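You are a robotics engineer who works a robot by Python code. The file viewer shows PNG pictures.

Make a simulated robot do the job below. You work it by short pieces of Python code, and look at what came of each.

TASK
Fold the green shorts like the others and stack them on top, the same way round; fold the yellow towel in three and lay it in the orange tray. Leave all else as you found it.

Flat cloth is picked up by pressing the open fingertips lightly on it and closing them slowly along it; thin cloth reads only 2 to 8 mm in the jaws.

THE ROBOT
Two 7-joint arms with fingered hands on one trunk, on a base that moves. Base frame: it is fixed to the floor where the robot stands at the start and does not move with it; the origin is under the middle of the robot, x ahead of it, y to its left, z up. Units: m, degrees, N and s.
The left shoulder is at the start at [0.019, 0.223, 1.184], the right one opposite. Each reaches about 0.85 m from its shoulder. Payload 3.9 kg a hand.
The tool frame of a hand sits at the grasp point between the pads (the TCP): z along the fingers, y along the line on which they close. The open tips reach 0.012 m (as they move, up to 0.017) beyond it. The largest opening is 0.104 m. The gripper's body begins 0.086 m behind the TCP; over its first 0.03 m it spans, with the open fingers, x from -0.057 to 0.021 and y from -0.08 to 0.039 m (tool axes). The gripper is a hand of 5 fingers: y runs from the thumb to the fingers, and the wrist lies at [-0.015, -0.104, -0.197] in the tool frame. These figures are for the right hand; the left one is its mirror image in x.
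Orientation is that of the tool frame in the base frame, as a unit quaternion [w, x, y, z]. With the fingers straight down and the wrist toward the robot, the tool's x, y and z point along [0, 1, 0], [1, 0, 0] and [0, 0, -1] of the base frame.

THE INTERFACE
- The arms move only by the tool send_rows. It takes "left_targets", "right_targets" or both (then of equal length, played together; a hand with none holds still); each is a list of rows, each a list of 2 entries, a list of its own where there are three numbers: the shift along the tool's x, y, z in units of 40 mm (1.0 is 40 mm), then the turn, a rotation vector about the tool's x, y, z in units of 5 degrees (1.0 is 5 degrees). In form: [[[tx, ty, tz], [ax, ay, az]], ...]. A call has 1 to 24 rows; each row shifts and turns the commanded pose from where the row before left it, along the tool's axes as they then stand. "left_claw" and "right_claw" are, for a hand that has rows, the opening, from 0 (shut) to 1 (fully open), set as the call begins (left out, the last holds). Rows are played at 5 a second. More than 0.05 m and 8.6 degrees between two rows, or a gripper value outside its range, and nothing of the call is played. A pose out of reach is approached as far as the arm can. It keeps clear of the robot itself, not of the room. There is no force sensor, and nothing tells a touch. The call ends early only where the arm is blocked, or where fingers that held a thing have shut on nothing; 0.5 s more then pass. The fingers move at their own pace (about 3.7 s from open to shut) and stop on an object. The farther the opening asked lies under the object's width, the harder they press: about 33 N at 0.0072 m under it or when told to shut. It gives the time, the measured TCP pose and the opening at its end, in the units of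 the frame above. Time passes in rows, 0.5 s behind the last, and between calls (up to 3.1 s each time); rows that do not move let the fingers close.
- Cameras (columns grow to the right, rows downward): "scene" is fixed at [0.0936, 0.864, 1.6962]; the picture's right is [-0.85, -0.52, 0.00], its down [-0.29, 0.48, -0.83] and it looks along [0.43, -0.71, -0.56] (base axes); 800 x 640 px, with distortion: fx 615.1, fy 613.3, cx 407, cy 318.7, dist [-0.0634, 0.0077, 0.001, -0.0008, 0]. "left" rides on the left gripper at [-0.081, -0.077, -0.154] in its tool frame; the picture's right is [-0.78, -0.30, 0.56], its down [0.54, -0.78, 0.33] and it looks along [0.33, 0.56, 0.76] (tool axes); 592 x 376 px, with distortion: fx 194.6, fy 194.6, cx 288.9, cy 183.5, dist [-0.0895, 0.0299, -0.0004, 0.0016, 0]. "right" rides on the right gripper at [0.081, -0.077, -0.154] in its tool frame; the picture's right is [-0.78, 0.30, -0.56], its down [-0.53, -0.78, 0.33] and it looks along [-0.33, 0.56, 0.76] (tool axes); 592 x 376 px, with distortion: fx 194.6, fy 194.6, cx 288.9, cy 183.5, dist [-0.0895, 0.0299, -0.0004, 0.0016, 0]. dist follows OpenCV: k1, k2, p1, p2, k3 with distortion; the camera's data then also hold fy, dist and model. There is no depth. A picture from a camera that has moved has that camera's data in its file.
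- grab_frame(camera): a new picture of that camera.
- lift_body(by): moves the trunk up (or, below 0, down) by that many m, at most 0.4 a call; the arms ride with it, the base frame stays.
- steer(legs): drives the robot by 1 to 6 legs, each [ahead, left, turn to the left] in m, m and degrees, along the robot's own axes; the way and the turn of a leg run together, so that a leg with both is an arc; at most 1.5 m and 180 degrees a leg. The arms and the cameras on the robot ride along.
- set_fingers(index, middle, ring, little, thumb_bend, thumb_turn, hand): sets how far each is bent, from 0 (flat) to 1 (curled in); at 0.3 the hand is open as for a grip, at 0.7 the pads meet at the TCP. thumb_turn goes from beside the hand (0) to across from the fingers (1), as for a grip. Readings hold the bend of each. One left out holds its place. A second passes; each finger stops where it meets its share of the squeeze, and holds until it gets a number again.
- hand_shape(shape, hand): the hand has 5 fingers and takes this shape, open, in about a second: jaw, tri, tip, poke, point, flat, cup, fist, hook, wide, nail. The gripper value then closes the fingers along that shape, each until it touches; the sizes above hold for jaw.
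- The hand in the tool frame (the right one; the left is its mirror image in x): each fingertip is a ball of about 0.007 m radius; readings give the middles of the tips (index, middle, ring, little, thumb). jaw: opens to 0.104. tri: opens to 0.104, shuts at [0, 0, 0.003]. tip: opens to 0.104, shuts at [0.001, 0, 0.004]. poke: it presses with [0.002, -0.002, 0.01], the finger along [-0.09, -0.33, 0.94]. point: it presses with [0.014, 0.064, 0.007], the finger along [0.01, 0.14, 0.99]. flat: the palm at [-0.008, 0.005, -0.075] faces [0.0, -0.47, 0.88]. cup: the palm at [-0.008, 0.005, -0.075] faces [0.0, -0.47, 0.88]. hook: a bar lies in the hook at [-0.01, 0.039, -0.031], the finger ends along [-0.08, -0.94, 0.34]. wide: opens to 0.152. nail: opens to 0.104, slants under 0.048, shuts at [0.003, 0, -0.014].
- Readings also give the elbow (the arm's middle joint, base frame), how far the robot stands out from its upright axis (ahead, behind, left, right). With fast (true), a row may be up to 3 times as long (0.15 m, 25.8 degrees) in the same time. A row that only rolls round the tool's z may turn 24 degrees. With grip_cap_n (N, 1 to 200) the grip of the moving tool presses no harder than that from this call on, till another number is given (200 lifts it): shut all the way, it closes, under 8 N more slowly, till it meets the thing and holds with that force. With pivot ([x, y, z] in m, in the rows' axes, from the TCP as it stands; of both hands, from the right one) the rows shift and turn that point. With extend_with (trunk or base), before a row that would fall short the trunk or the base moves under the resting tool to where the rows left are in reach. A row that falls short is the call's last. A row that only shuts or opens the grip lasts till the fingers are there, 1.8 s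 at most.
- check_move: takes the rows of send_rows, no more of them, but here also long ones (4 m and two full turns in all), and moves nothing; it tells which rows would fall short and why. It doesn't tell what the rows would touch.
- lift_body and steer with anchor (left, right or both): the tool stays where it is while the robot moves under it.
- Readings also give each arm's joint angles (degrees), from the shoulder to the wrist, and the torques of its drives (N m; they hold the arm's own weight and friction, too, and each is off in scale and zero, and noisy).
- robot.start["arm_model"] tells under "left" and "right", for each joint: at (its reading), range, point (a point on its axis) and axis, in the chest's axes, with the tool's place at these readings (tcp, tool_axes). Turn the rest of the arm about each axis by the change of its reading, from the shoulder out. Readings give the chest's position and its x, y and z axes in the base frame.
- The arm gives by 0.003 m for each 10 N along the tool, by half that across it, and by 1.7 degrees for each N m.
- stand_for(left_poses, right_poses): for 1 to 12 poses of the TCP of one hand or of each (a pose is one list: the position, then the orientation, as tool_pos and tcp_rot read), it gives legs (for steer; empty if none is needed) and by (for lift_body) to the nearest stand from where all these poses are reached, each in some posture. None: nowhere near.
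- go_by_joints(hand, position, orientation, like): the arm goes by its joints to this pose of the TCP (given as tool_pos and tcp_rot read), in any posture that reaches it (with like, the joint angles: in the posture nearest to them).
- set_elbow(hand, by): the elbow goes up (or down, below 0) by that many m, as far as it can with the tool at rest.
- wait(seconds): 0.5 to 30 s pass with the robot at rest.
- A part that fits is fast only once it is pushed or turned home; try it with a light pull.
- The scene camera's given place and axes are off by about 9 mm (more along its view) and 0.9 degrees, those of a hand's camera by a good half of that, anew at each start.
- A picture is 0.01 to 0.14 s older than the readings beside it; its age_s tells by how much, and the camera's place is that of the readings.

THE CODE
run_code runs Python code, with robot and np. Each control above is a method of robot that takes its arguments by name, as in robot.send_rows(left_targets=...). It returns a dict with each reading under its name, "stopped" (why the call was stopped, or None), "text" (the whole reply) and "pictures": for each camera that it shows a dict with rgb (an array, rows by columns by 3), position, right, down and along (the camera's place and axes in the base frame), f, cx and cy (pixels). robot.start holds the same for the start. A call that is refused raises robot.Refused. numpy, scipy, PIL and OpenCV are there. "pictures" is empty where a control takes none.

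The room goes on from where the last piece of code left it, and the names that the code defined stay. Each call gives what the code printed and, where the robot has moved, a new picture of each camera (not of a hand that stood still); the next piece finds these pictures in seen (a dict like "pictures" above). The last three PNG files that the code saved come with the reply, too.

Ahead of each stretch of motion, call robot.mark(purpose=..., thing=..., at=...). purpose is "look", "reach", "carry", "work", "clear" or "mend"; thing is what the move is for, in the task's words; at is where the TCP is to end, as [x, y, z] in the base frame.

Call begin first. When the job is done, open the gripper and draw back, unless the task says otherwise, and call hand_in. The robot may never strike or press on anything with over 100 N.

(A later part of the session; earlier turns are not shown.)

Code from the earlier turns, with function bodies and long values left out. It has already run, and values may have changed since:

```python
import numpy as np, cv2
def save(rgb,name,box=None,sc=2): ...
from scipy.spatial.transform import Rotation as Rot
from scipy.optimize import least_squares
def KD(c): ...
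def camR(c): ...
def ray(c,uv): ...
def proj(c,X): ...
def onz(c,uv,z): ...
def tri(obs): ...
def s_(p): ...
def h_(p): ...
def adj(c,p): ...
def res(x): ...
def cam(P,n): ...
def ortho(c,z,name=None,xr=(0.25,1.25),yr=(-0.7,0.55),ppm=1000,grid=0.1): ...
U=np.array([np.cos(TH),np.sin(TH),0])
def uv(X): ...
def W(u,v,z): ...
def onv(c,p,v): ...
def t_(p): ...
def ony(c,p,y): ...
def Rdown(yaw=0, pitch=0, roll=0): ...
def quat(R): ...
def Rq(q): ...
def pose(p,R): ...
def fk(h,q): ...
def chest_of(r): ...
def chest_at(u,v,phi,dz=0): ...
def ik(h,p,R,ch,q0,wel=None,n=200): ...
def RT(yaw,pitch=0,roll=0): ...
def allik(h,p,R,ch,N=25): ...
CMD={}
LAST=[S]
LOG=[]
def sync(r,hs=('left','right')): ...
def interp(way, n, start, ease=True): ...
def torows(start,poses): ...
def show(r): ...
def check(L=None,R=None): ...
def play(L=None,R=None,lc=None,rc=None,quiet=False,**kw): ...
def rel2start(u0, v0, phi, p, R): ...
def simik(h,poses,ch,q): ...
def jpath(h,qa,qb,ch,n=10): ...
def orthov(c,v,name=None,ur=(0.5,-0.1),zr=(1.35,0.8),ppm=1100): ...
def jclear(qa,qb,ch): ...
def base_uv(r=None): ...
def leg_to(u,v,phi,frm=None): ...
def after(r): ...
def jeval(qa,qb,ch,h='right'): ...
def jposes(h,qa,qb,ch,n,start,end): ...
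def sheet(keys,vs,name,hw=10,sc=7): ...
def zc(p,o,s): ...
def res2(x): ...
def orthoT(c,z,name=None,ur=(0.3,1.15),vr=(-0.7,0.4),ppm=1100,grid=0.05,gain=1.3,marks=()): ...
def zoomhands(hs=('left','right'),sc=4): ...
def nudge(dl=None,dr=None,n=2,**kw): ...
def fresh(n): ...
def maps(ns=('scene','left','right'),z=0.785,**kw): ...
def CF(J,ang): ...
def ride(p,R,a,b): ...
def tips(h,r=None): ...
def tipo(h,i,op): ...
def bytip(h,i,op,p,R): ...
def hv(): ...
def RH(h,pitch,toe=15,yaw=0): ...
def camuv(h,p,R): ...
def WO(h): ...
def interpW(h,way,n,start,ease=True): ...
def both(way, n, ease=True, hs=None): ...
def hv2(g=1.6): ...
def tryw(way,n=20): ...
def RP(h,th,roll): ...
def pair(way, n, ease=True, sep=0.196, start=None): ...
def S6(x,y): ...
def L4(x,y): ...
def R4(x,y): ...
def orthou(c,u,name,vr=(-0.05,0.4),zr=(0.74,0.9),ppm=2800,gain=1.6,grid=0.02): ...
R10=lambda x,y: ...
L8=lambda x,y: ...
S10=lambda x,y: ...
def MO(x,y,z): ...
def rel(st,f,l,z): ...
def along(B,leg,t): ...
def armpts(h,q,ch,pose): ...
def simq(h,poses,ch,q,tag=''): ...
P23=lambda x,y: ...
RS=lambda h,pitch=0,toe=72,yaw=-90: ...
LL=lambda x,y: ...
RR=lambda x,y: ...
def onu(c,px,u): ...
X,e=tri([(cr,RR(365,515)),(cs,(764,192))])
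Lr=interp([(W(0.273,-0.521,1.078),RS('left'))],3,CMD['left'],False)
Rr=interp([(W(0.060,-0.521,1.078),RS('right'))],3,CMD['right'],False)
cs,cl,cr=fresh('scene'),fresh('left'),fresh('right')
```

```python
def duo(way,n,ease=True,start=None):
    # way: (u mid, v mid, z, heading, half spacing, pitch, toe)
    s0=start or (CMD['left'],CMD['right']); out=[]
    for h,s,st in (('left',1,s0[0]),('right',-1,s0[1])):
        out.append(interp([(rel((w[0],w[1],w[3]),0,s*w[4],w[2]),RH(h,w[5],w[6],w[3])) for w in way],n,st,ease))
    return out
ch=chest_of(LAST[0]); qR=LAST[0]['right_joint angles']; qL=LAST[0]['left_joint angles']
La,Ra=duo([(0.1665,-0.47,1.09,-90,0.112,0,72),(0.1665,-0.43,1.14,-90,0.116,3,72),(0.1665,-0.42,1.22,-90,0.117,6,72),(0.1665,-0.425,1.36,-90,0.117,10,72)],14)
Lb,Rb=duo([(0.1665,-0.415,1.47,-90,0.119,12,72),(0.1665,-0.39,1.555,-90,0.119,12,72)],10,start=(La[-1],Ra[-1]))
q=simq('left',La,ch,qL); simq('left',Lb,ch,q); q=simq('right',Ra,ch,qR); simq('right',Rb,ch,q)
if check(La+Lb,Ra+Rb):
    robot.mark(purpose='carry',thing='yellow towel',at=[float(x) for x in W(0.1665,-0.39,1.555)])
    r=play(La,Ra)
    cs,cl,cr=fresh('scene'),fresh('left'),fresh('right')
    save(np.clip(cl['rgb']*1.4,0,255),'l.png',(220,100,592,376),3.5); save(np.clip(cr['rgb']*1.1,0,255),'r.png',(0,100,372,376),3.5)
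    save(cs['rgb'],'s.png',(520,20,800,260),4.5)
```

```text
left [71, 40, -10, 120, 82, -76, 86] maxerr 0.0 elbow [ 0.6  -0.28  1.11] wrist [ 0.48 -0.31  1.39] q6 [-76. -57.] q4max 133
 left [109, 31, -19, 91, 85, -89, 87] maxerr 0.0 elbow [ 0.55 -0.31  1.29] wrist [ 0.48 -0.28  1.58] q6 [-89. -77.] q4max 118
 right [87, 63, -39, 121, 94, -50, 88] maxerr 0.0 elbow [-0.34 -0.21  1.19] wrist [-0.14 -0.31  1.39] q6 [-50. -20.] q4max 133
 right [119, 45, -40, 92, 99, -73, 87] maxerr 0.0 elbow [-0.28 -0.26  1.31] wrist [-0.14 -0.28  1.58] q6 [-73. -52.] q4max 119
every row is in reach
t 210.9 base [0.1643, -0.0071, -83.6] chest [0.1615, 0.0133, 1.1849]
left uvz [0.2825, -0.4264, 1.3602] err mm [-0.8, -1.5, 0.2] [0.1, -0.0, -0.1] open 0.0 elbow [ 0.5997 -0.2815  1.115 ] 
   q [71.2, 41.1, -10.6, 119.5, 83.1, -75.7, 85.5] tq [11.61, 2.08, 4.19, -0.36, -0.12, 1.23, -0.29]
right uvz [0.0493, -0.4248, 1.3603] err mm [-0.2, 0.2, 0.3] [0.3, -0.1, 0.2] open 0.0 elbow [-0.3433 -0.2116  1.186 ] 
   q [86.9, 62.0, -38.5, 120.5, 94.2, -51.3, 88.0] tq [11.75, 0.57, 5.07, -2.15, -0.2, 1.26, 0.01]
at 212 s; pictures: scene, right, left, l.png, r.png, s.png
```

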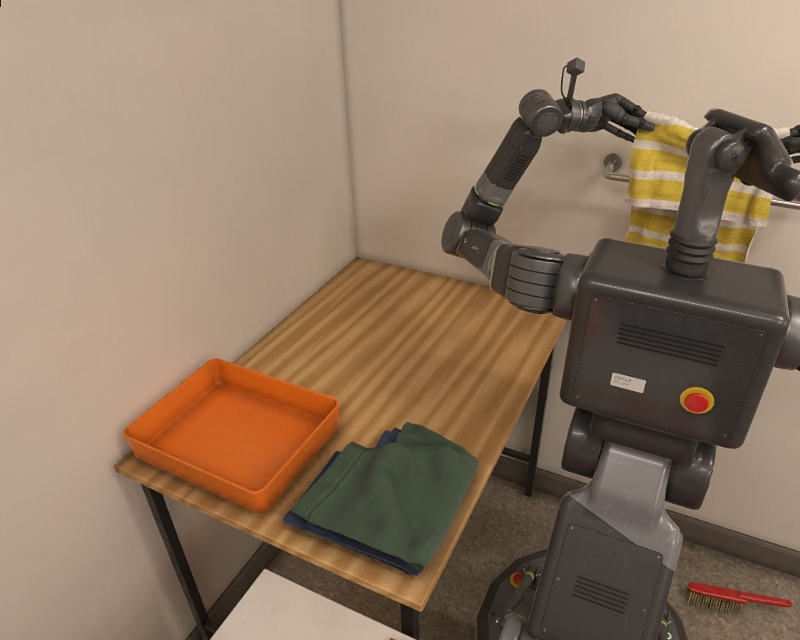

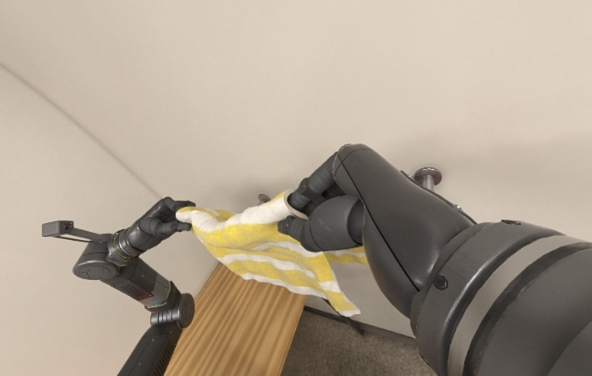

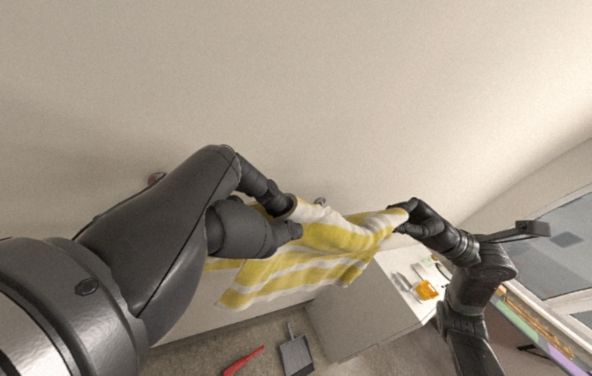

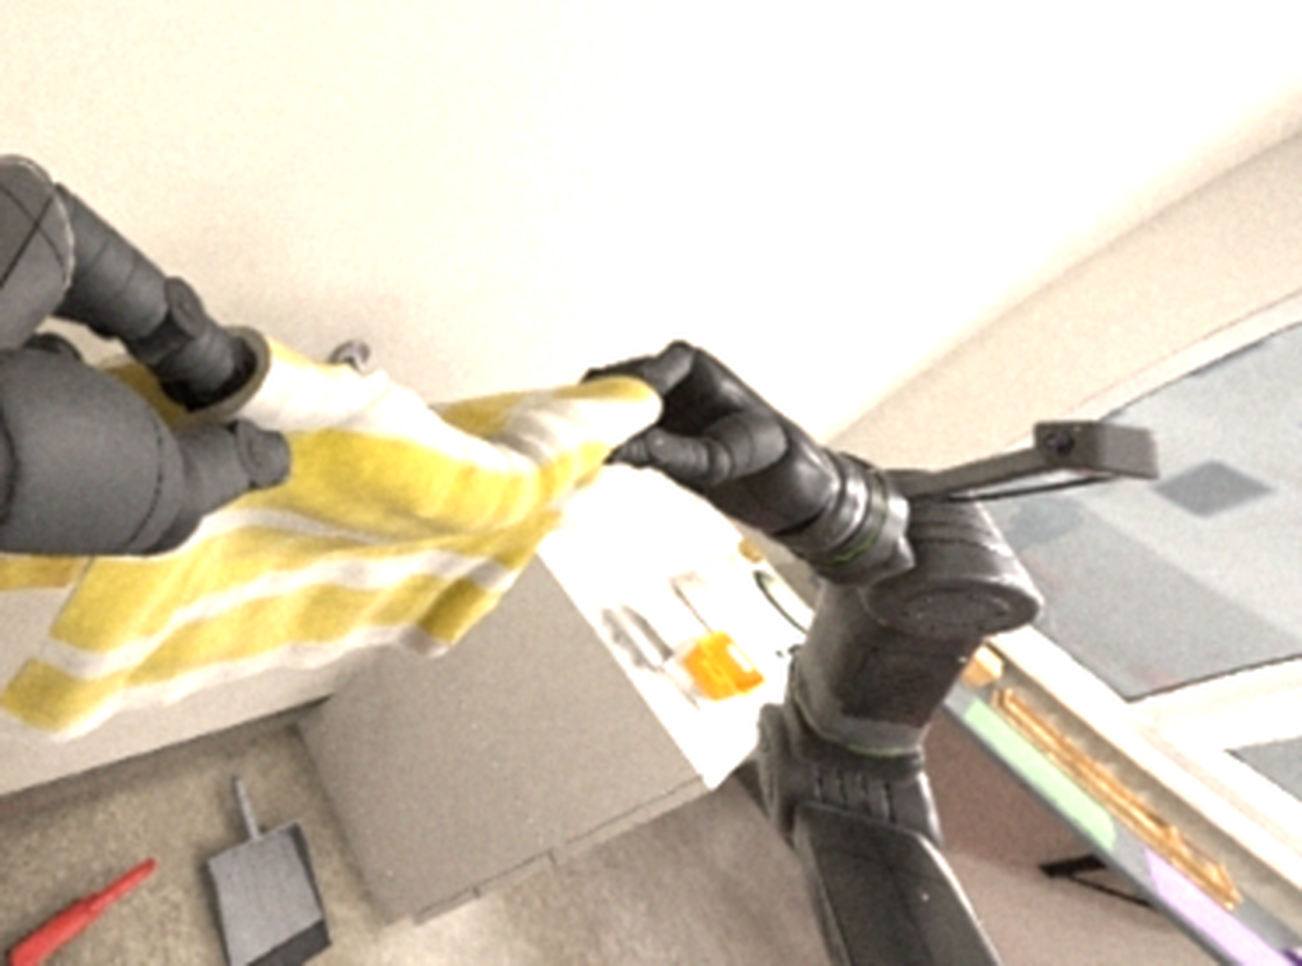

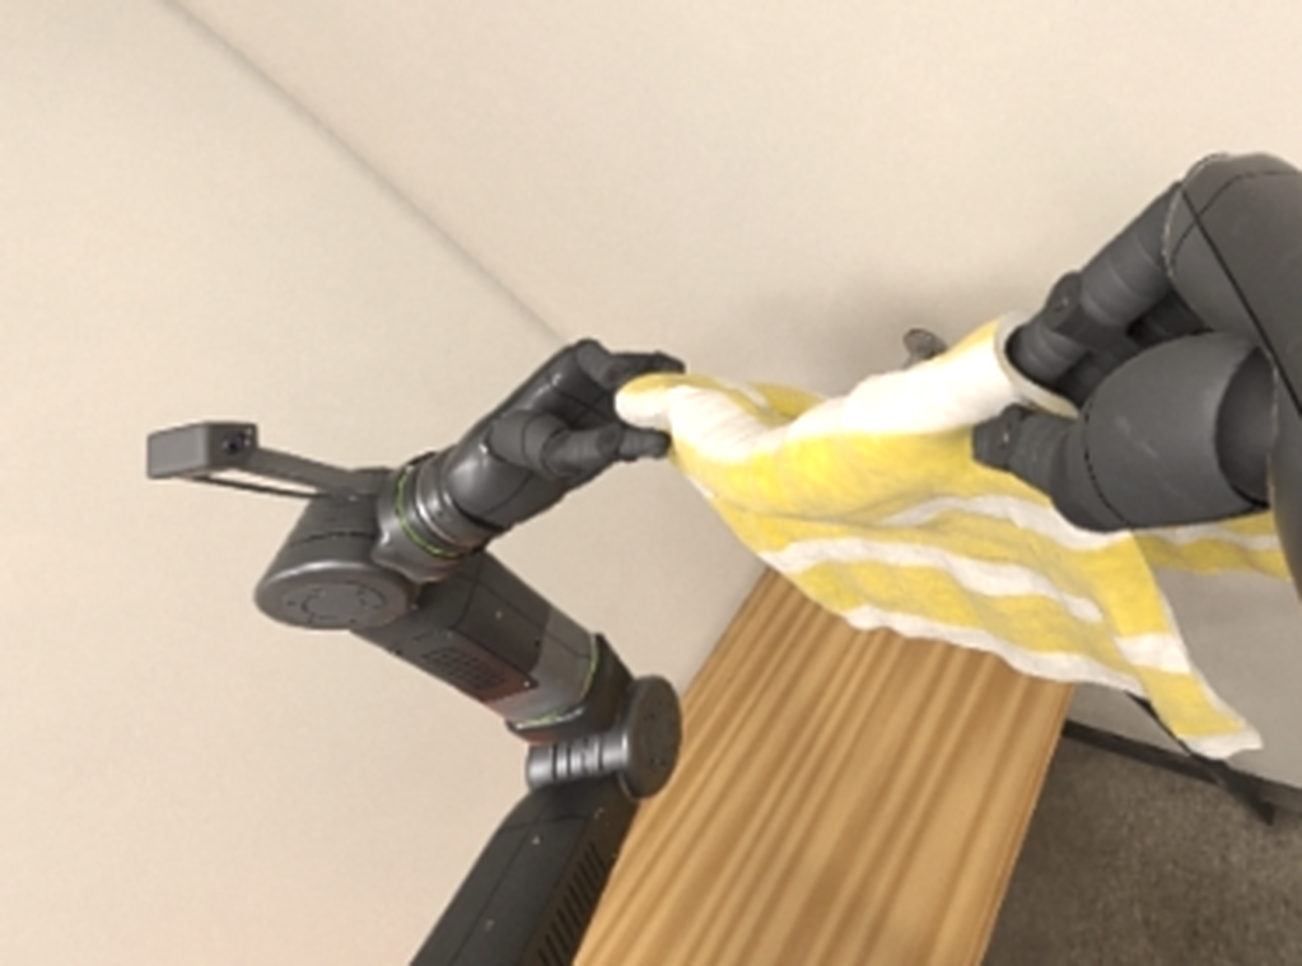

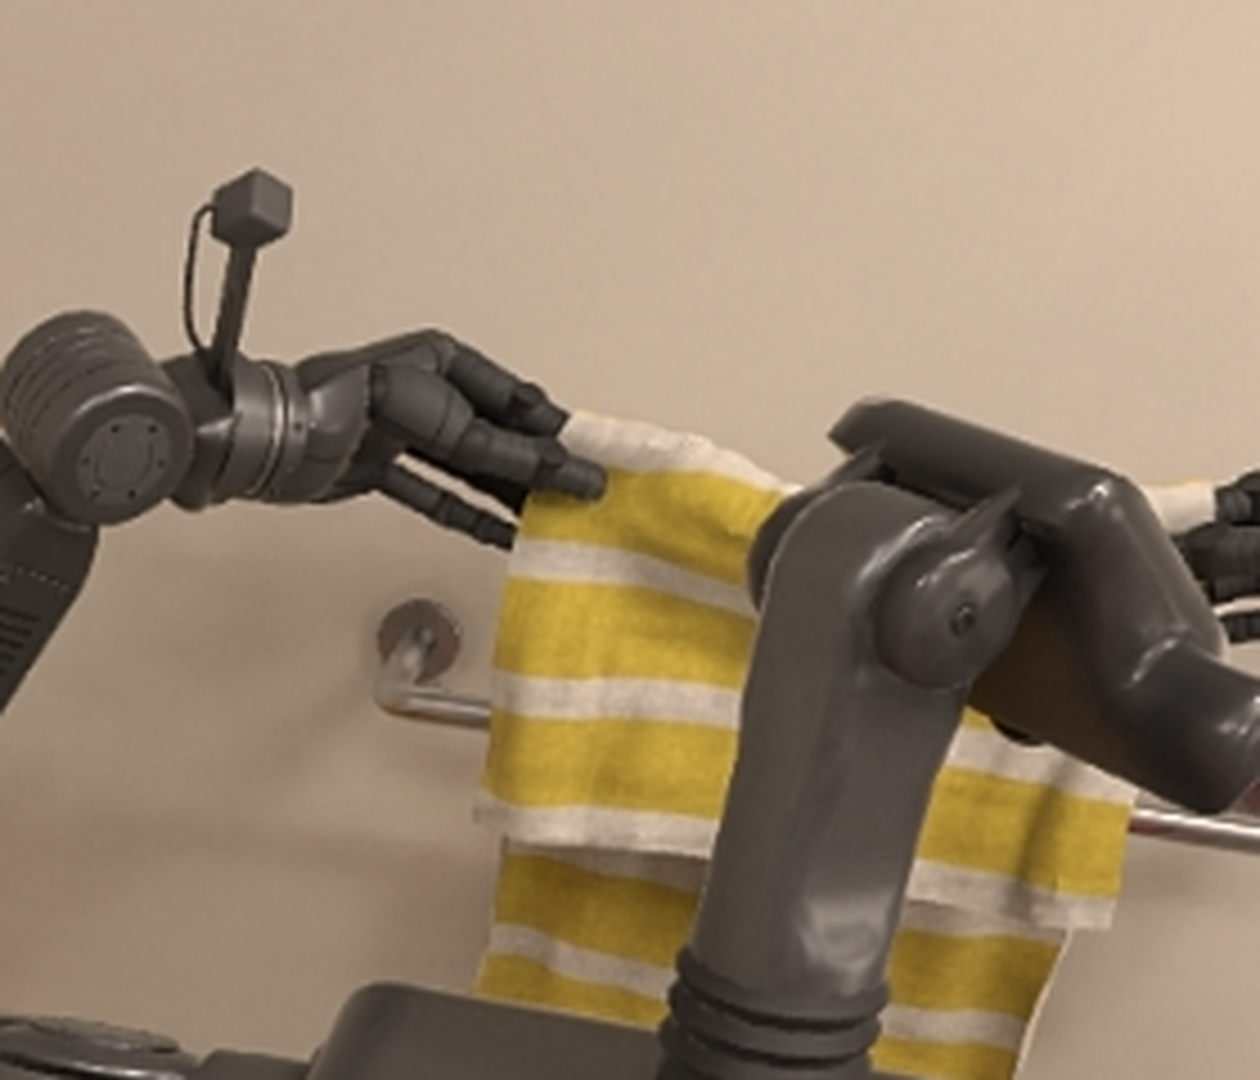

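```python
Lb,Rb=duo([(0.1665,-0.415,1.47,-90,0.1215,12,72),(0.1665,-0.39,1.56,-90,0.122,12,72)],10)
r=play(Lb,Rb)
cs,cl,cr=fresh('scene'),fresh('left'),fresh('right')
save(np.clip(cl['rgb']*1.3,0,255),'l.png',(170,100,542,376),3.5); save(np.clip(cr['rgb']*1.0,0,255),'r.png',(50,100,422,376),3.5)
save(cs['rgb'],'s.png',(520,0,800,260),4.5)
```

```text
t 214.2 base [0.1643, -0.0071, -83.6] chest [0.1616, 0.0138, 1.1849]
left uvz [0.2872, -0.3905, 1.5607] err mm [-1.3, -0.6, 0.7] [-0.0, -0.0, -0.1] open 0.0 elbow [ 0.552  -0.3034  1.293 ] 
   q [110.4, 31.4, -18.9, 89.6, 85.4, -89.4, 85.6] tq [12.23, -1.47, 2.4, -0.88, -0.24, 1.06, -0.21]
right uvz [0.0439, -0.3901, 1.5596] err mm [-0.6, -0.1, -0.4] [0.1, -0.1, -0.2] open 0.0 elbow [-0.2769 -0.2572  1.311 ] 
   q [119.2, 43.8, -39.6, 91.0, 98.5, -74.2, 86.8] tq [12.21, -4.16, 3.58, -1.82, -0.37, 1.34, 0.04]
at 216 s; pictures: scene, right, left, l.png, r.png, s.png
```

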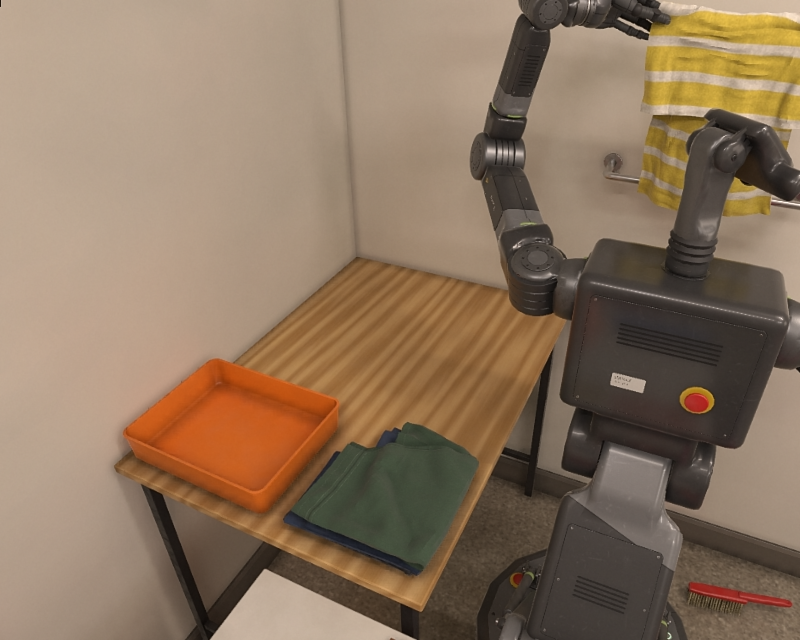

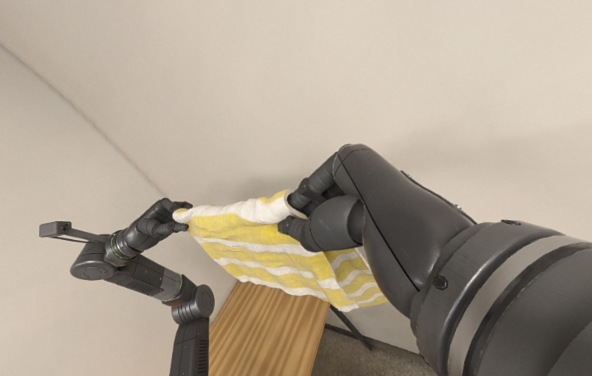

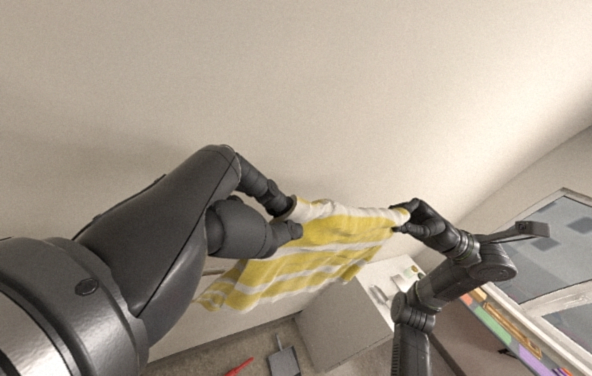

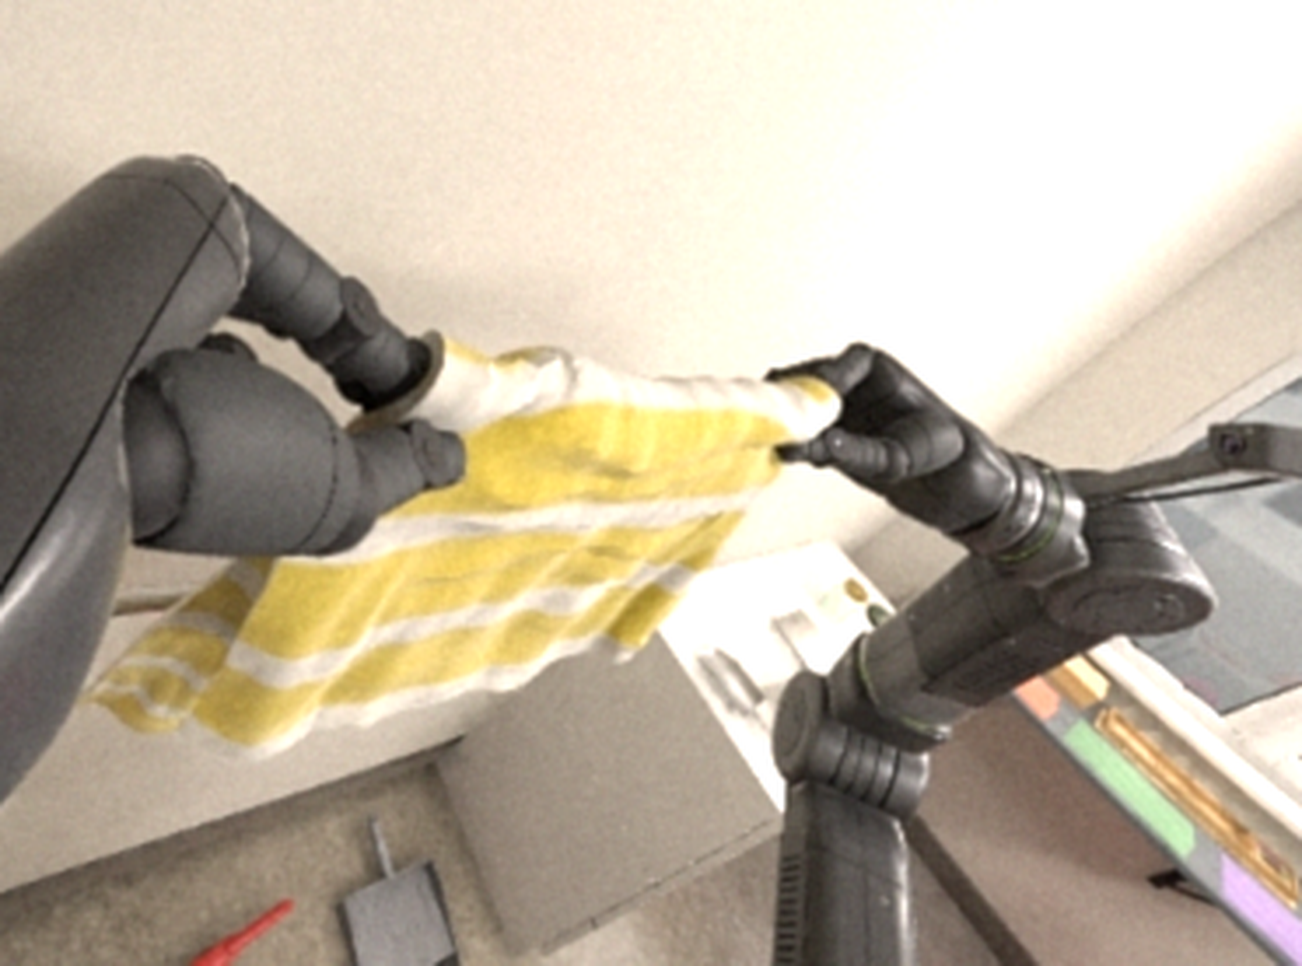

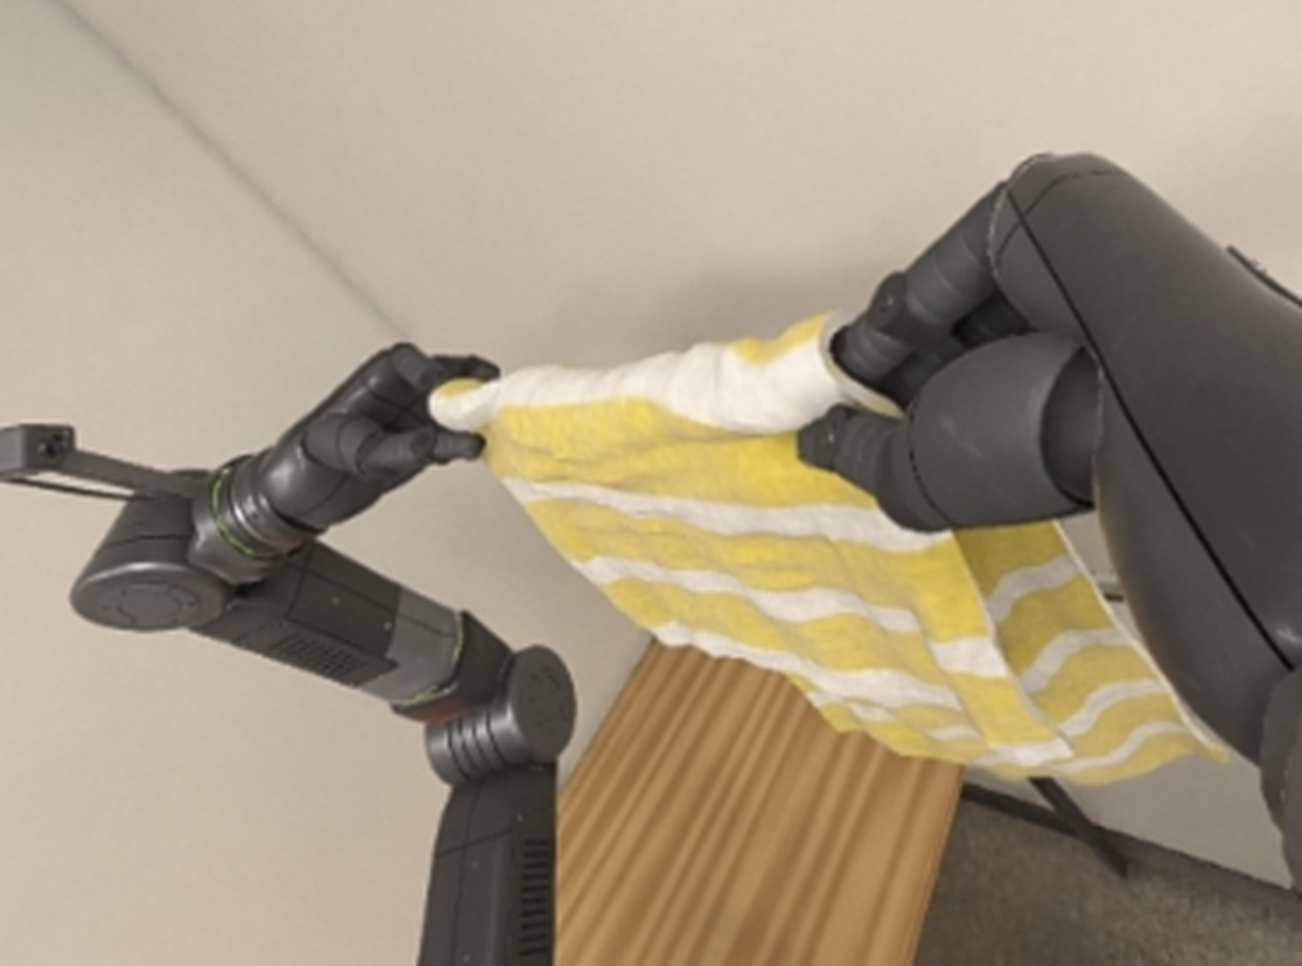

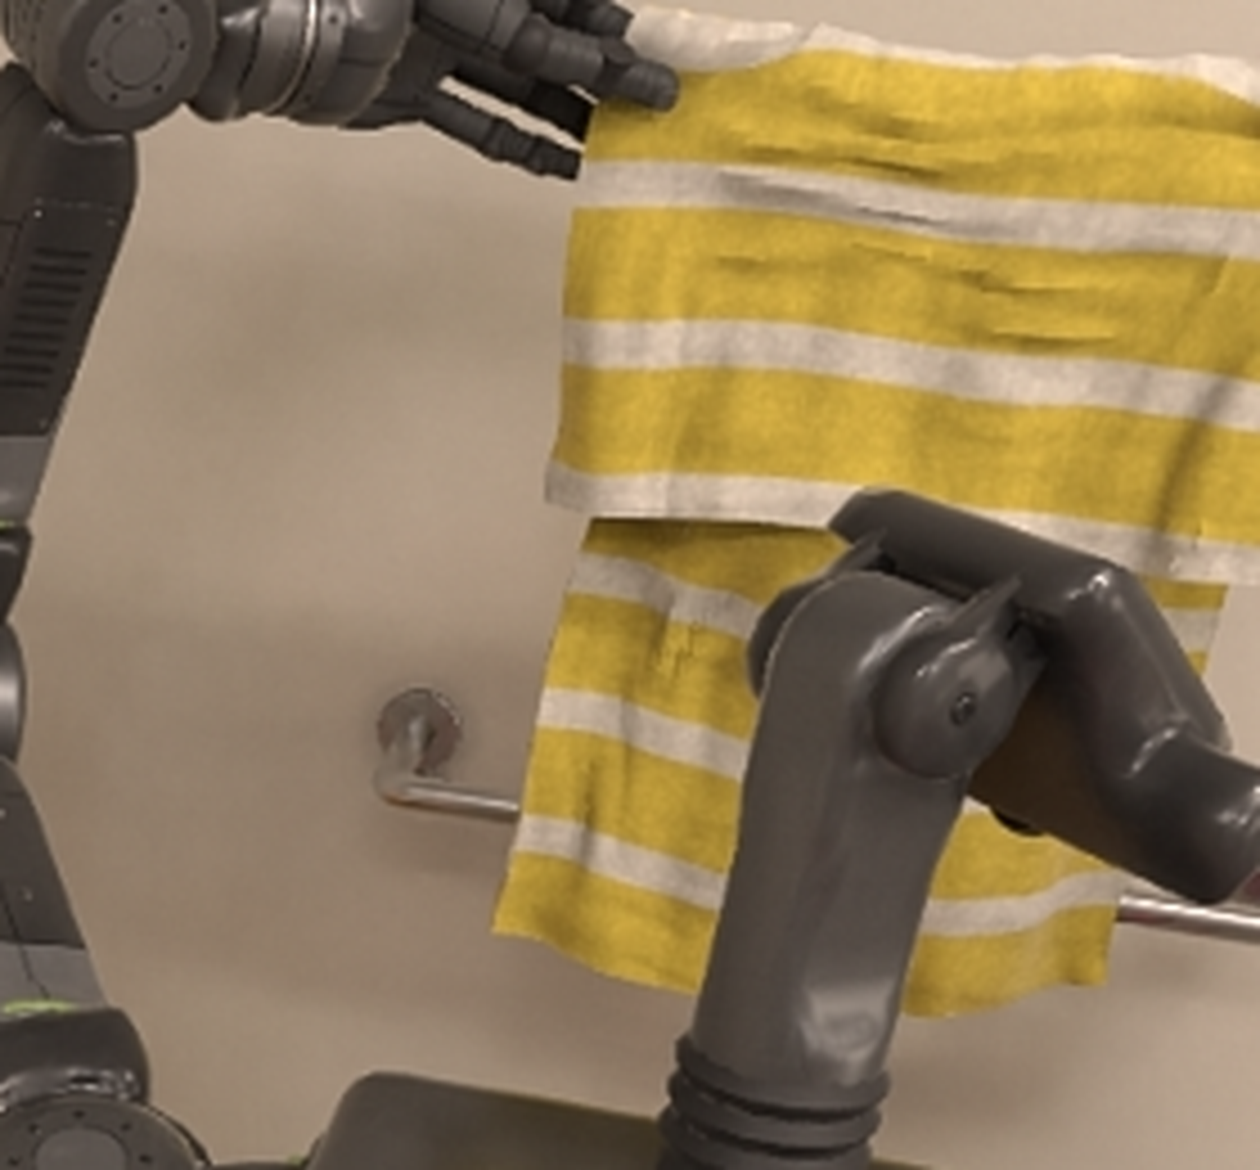

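```python
S=lambda x,y:(520+x/4.5,y/4.5); Lq=lambda x,y:(170+x/3.5,100+y/3.5); Rq_=lambda x,y:(50+x/3.5,100+y/3.5)
for nm,o in dict(endL=[(cs,S(494,930)),(cl,Lq(88,697))],endR=[(cs,S(1106,984)),(cr,Rq_(1228,760))],
   flapL=[(cs,S(546,500)),(cl,Lq(185,728)),(cr,Rq_(655,632))],flapR=[(cl,Lq(622,662)),(cr,Rq_(1070,755))],
   endmid=[(cs,S(945,1015)),(cr,Rq_(1085,783))]).items():
    X,e=tri(o); print(nm,np.round(uv(X),3),e)
cs2=fresh('scene'); print(np.abs(cs2['rgb'].astype(int)-cs['rgb']).mean())
orthov(cs2,-0.39,'t.png',ur=(0.42,-0.05),zr=(1.62,1.08),ppm=1800)
```

```text
endL [ 0.282 -0.491  1.16 ] [0.0162, 0.0162]
endR [ 0.026 -0.454  1.19 ] [0.0029, 0.0029]
flapL [ 0.297 -0.382  1.39 ] [0.0012, 0.0041, 0.0043]
flapR [ 0.033 -0.366  1.388] [0.0075, 0.0075]
endmid [ 0.098 -0.421  1.18 ] [0.0066, 0.0066]
1.1510481770833334
at 220 s; pictures: t.png
```

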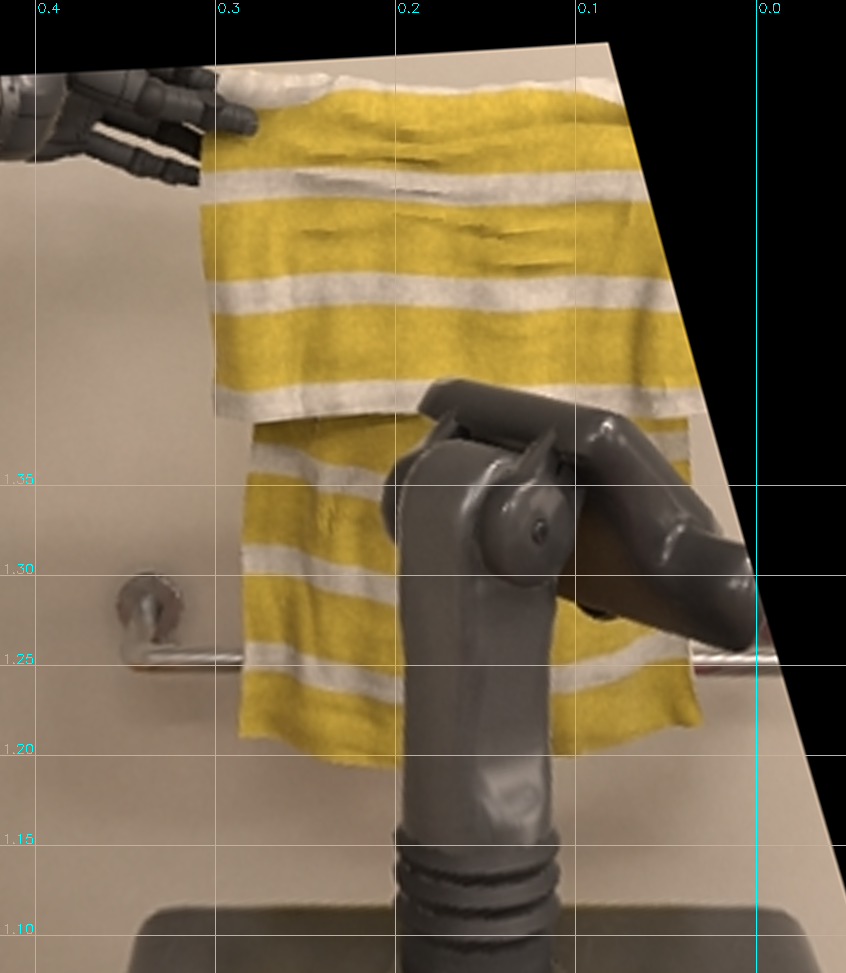

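```python
Bn=tuple(base_uv()); B2=(0.21,0.035,-52); H=-55; N=np.array([0.565,-0.29]); fw=np.array([np.cos(np.radians(H)),np.sin(np.radians(H))]); la=np.array([-fw[1],fw[0]])
def wp(f,z,hs,pt,toe,l=0): p=N+f*fw+l*la; return (p[0],p[1],z,H,hs,pt,toe)
def simall(h,poses,ch,q,tag=''):
    E=0; qs=[]; el=[]; wr=[]
    for p,R in poses:
        q,e,ea,P=ik(h,p,R,ch,q); E=max(E,e); qs.append(q); el.append(uv(P[3])); wr.append(uv(P[5]))
    qs=np.array(qs); el=np.array(el); wr=np.array(wr); i=el[:,1].argmin()
    print(tag,h,np.round(q).astype(int).tolist(),'err',round(E,1),'elbow',np.round(el[-1],2),'minv',np.round(el[i],2),'wrist',np.round(wr[-1],2),'q6',np.round([qs[:,5].min(),qs[:,5].max()]),'q4',np.round([qs[:,3].min(),qs[:,3].max()]))
    return q
st=(ride(*CMD['left'],Bn,B2),ride(*CMD['right'],Bn,B2)); ch2=chest_at(*B2)
w1=[wp(-0.105,1.30,0.122,8,70),wp(-0.095,1.18,0.122,6,68)]
w2=[wp(-0.06,1.145,0.1215,5,66),wp(0.06,1.07,0.121,3,62),wp(0.16,0.99,0.121,0,60),wp(0.165,0.955,0.121,0,60)]
w3=[wp(0.125,0.945,0.1205,6,58),wp(0.07,0.915,0.12,14,55),wp(0.025,0.87,0.12,21,52),wp(0.0,0.83,0.12,25,50)]
qs={h:LAST[0][h+'_joint angles'] for h in ('left','right')}
for w,n,tag in ((w1,14,'down'),(w2,14,'lay'),(w3,12,'back')):
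    L_,R_=duo(w,n,start=st); st=(L_[-1],R_[-1])
    qs['left']=simall('left',L_,ch2,qs['left'],tag); qs['right']=simall('right',R_,ch2,qs['right'],tag)
leg=leg_to(*B2); print(leg)
print('knee',[np.round(uv(rel(along(Bn,leg,t),-0.37,0,0))[:2],2).tolist() for t in np.linspace(0,1,5)])
print('r elbow',[np.round(uv(ride(np.array(LAST[0]['right_elbow']),np.eye(3),Bn,along(Bn,leg,t))[0]),2).tolist() for t in np.linspace(0,1,5)])
print('r corner',[np.round(uv(ride(W(0.026,-0.455,1.19),np.eye(3),Bn,along(Bn,leg,t))[0]),2).tolist() for t in np.linspace(0,1,5)])
```

```text
down left [27, 37, 21, 126, 91, -83, 57] err 0.0 elbow [0.64 0.18 0.96] minv [0.7  0.06 1.27] wrist [0.7  0.06 1.23] q6 [-89. -83.] q4 [ 94. 126.]
down right [51, 46, -29, 141, 56, -61, 101] err 6.0 elbow [-0.02 -0.41  1.04] minv [-0.04 -0.44  1.19] wrist [ 0.2  -0.31  1.23] q6 [-73. -51.] q4 [ 95. 141.]
lay left [48, 20, -6, 58, 76, -68, 8] err 0.0 elbow [0.63 0.04 0.99] minv [0.63 0.04 0.99] wrist [ 0.84 -0.17  1.04] q6 [-82. -68.] q4 [ 58. 124.]
lay right [50, 27, -44, 77, 73, -37, 45] err 0.8 elbow [ 0.08 -0.39  1.  ] minv [-0.02 -0.4   1.03] wrist [ 0.35 -0.51  1.04] q6 [-62. -37.] q4 [ 77. 141.]
back left [3, 17, 9, 93, 86, -53, -26] err 0.0 elbow [0.49 0.2  0.87] minv [0.63 0.05 0.97] wrist [ 0.71 -0.01  0.89] q6 [-68. -53.] q4 [63. 94.]
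back right [8, 28, -34, 104, 22, -15, 50] err 0.0 elbow [-0.04 -0.25  0.89] minv [ 0.07 -0.38  0.99] wrist [ 0.25 -0.33  0.89] q6 [-36. -15.] q4 [ 81. 106.]
[-0.042064172715748645, 0.06567413600716064, 37.89999999999999]
knee [[0.16, 0.34], [0.12, 0.35], [0.07, 0.35], [0.03, 0.34], [-0.02, 0.33]]
r elbow [[-0.28, -0.26, 1.31], [-0.22, -0.31, 1.31], [-0.15, -0.36, 1.31], [-0.07, -0.4, 1.31], [0.01, -0.42, 1.31]]
r corner [[0.03, -0.46, 1.19], [0.11, -0.46, 1.19], [0.2, -0.45, 1.19], [0.29, -0.43, 1.19], [0.37, -0.39, 1.19]]
at 220 s; pictures: none, as the robot has not moved
```

```python
def swivel(h,p,R,ch,q,dz):
    z0=(fk(h,q)[2]@ch[1].T+ch[0])[3][2]; pc=ch[1].T@(p-ch[0]); Rc=ch[1].T@R
    def f(x):
        t,T,P,A=fk(h,x); return np.r_[(t-pc)*1000,Rot.from_matrix(T@Rc.T).as_rotvec()*200,((P[3]@ch[1].T+ch[0])[2]-z0-dz)*300,(x-q)*0.001]
    return least_squares(f,np.array(q,float)).x
B2=(0.195,0.045,-52); ch2=chest_at(*B2)
for dz in (0.08,0.12):
    st=(ride(*CMD['left'],Bn,B2),ride(*CMD['right'],Bn,B2))
    qs={h:LAST[0][h+'_joint angles'] for h in ('left','right')}
    for w,n,tag in ((w1,14,'down'),(w2,14,'lay'),(w3,12,'back')):
        L_,R_=duo(w,n,start=st); st=(L_[-1],R_[-1])
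        qs['left']=simall('left',L_,ch2,qs['left'],tag); qs['right']=simall('right',R_,ch2,qs['right'],tag)
        if tag=='down': qs['left']=swivel('left',*L_[-1],ch2,qs['left'],dz); print('  swivel',np.round(qs['left']))
```

```text
down left [29, 38, 18, 122, 91, -81, 55] err 0.0 elbow [0.63 0.19 0.97] minv [0.68 0.07 1.27] wrist [0.7  0.06 1.23] q6 [-89. -81.] q4 [ 94. 122.]
down right [71, 58, -55, 140, 48, -46, 117] err 0.0 elbow [-0.07 -0.42  1.13] minv [-0.04 -0.43  1.19] wrist [ 0.19 -0.3   1.23] q6 [-72. -46.] q4 [ 95. 140.]
  swivel [ 20.  62.   9. 122. 105. -55.  51.]
lay left [54, 27, -23, 50, 93, -60, 5] err 0.0 elbow [0.65 0.06 1.02] minv [0.65 0.06 1.02] wrist [ 0.84 -0.17  1.04] q6 [-61. -55.] q4 [ 50. 121.]
lay right [66, 32, -71, 71, 92, -23, 45] err 0.0 elbow [ 0.07 -0.41  1.06] minv [ 0.01 -0.43  1.1 ] wrist [ 0.35 -0.51  1.04] q6 [-45. -23.] q4 [ 71. 138.]
back left [6, 30, -6, 89, 100, -39, -28] err 0.0 elbow [0.54 0.24 0.9 ] minv [0.64 0.08 1.01] wrist [ 0.71 -0.01  0.89] q6 [-58. -39.] q4 [56. 90.]
back right [14, 30, -41, 101, 10, -14, 67] err 0.0 elbow [-0.04 -0.26  0.91] minv [ 0.06 -0.41  1.06] wrist [ 0.25 -0.33  0.89] q6 [-22. -14.] q4 [ 75. 102.]
down left [29, 38, 18, 122, 91, -81, 55] err 0.0 elbow [0.63 0.19 0.97] minv [0.68 0.07 1.27] wrist [0.7  0.06 1.23] q6 [-89. -81.] q4 [ 94. 122.]
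down right [71, 58, -55, 140, 48, -46, 117] err 0.0 elbow [-0.07 -0.42  1.13] minv [-0.04 -0.43  1.19] wrist [ 0.19 -0.3   1.23] q6 [-72. -46.] q4 [ 95. 140.]
  swivel [ 17.  71.   6. 122. 112. -46.  47.]
lay left [55, 29, -28, 50, 97, -58, 5] err 0.0 elbow [0.65 0.06 1.02] minv [0.65 0.06 1.02] wrist [ 0.84 -0.17  1.04] q6 [-59. -46.] q4 [ 50. 121.]
lay right [66, 32, -71, 71, 92, -23, 45] err 0.0 elbow [ 0.07 -0.41  1.06] minv [ 0.01 -0.43  1.1 ] wrist [ 0.35 -0.51  1.04] q6 [-45. -23.] q4 [ 71. 138.]
back left [6, 34, -9, 89, 104, -36, -29] err 0.0 elbow [0.55 0.24 0.91] minv [0.65 0.08 1.01] wrist [ 0.71 -0.01  0.89] q6 [-56. -36.] q4 [56. 90.]
back right [14, 30, -41, 101, 10, -14, 67] err 0.0 elbow [-0.04 -0.26  0.91] minv [ 0.06 -0.41  1.06] wrist [ 0.25 -0.33  0.89] q6 [-22. -14.] q4 [ 75. 102.]
at 220 s; pictures: none, as the robot has not moved
```

```python
robot.mark(purpose='carry',thing='yellow towel',at=[float(x) for x in W(*wp(-0.095,1.18,0,0,0)[:3])])
r=after(robot.steer(legs=[leg_to(*B2)]))
L_,R_=duo(w1,12)
if not r.get('stopped') and check(L_,R_):
    r=play(L_,R_)
    r=robot.set_elbow(hand='left',by=0.14); LAST[0]=r; LOG.append(r); show(r)
    cs,cl,cr=fresh('scene'),fresh('left'),fresh('right')
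    save(np.clip(cl['rgb']*1.3,0,255),'l.png',(120,100,492,376),3.5); save(np.clip(cr['rgb']*1.0,0,255),'r.png',(100,100,472,376),3.5)
    save(cs['rgb'],'s.png',(380,130,700,450),4)
```

```text
t 222.6 base [0.1884, 0.0674, -45.6] chest [0.1746, 0.0805, 1.1849]
left uvz [0.5188, -0.1672, 1.5602] err mm [0.0, 0.0, 0.0] [0.0, 0.0, 0.0] open 0.0 elbow [0.6741 0.0644 1.292 ] 
   q [110.3, 31.4, -18.8, 89.8, 85.4, -89.3, 85.7] tq [12.19, -0.93, 2.6, -0.51, -0.17, 1.11, -0.23]
right uvz [0.3265, -0.3165, 1.56] err mm [0.0, 0.0, 0.0] [0.0, 0.0, 0.0] open 0.0 elbow [-0.0089 -0.4085  1.31  ] 
   q [119.2, 43.8, -39.6, 91.0, 98.3, -74.1, 86.9] tq [12.3, -4.32, 3.61, -1.98, -0.29, 1.25, -0.07]
base uv [  0.195   0.046 -51.9  ] out [0.41, 0.37, 0.46, 0.52]
every row is in reach
t 226.8 base [0.1884, 0.0675, -45.5] chest [0.1744, 0.081, 1.1855]
left uvz [0.6097, -0.1424, 1.1807] err mm [-0.8, -0.2, 0.7] [-0.0, 0.2, -0.0] open 0.0 elbow [0.6311 0.2029 0.974 ] 
   q [28.5, 40.6, 16.3, 122.0, 92.6, -78.2, 54.9] tq [9.62, 8.78, 4.0, 2.52, 0.42, 1.14, -0.27]
right uvz [0.4108, -0.2829, 1.1806] err mm [0.3, -0.7, 0.6] [-0.0, -0.3, 0.1] open 0.0 elbow [-0.0699 -0.4148  1.13  ] 
   q [71.2, 58.2, -55.7, 139.8, 48.1, -45.6, 117.5] tq [12.05, 2.68, 5.66, -0.51, -0.5, 0.78, -0.03]
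t 228.7 base [0.1884, 0.0675, -45.6] chest [0.1745, 0.0815, 1.1847]
left uvz [0.6102, -0.1419, 1.1801] err mm [-0.3, 0.3, 0.1] [-0.1, 0.2, -0.1] open 0.0 elbow [0.6565 0.333  1.114 ] 
   q [18.0, 75.9, 1.8, 121.9, 117.8, -41.0, 43.3] tq [6.43, 11.82, 6.45, 0.36, 0.61, 1.09, -0.29]
right uvz [0.4109, -0.2824, 1.1806] err mm [0.3, -0.2, 0.6] [-0.0, -0.3, 0.1] open 0.0 elbow [-0.0699 -0.4148  1.129 ] 
   q [71.3, 58.2, -55.6, 139.8, 48.2, -45.6, 117.5] tq [12.38, 1.71, 5.5, -0.54, -0.43, 0.64, -0.01]
at 229 s; pictures: scene, right, left, l.png, r.png, s.png
```

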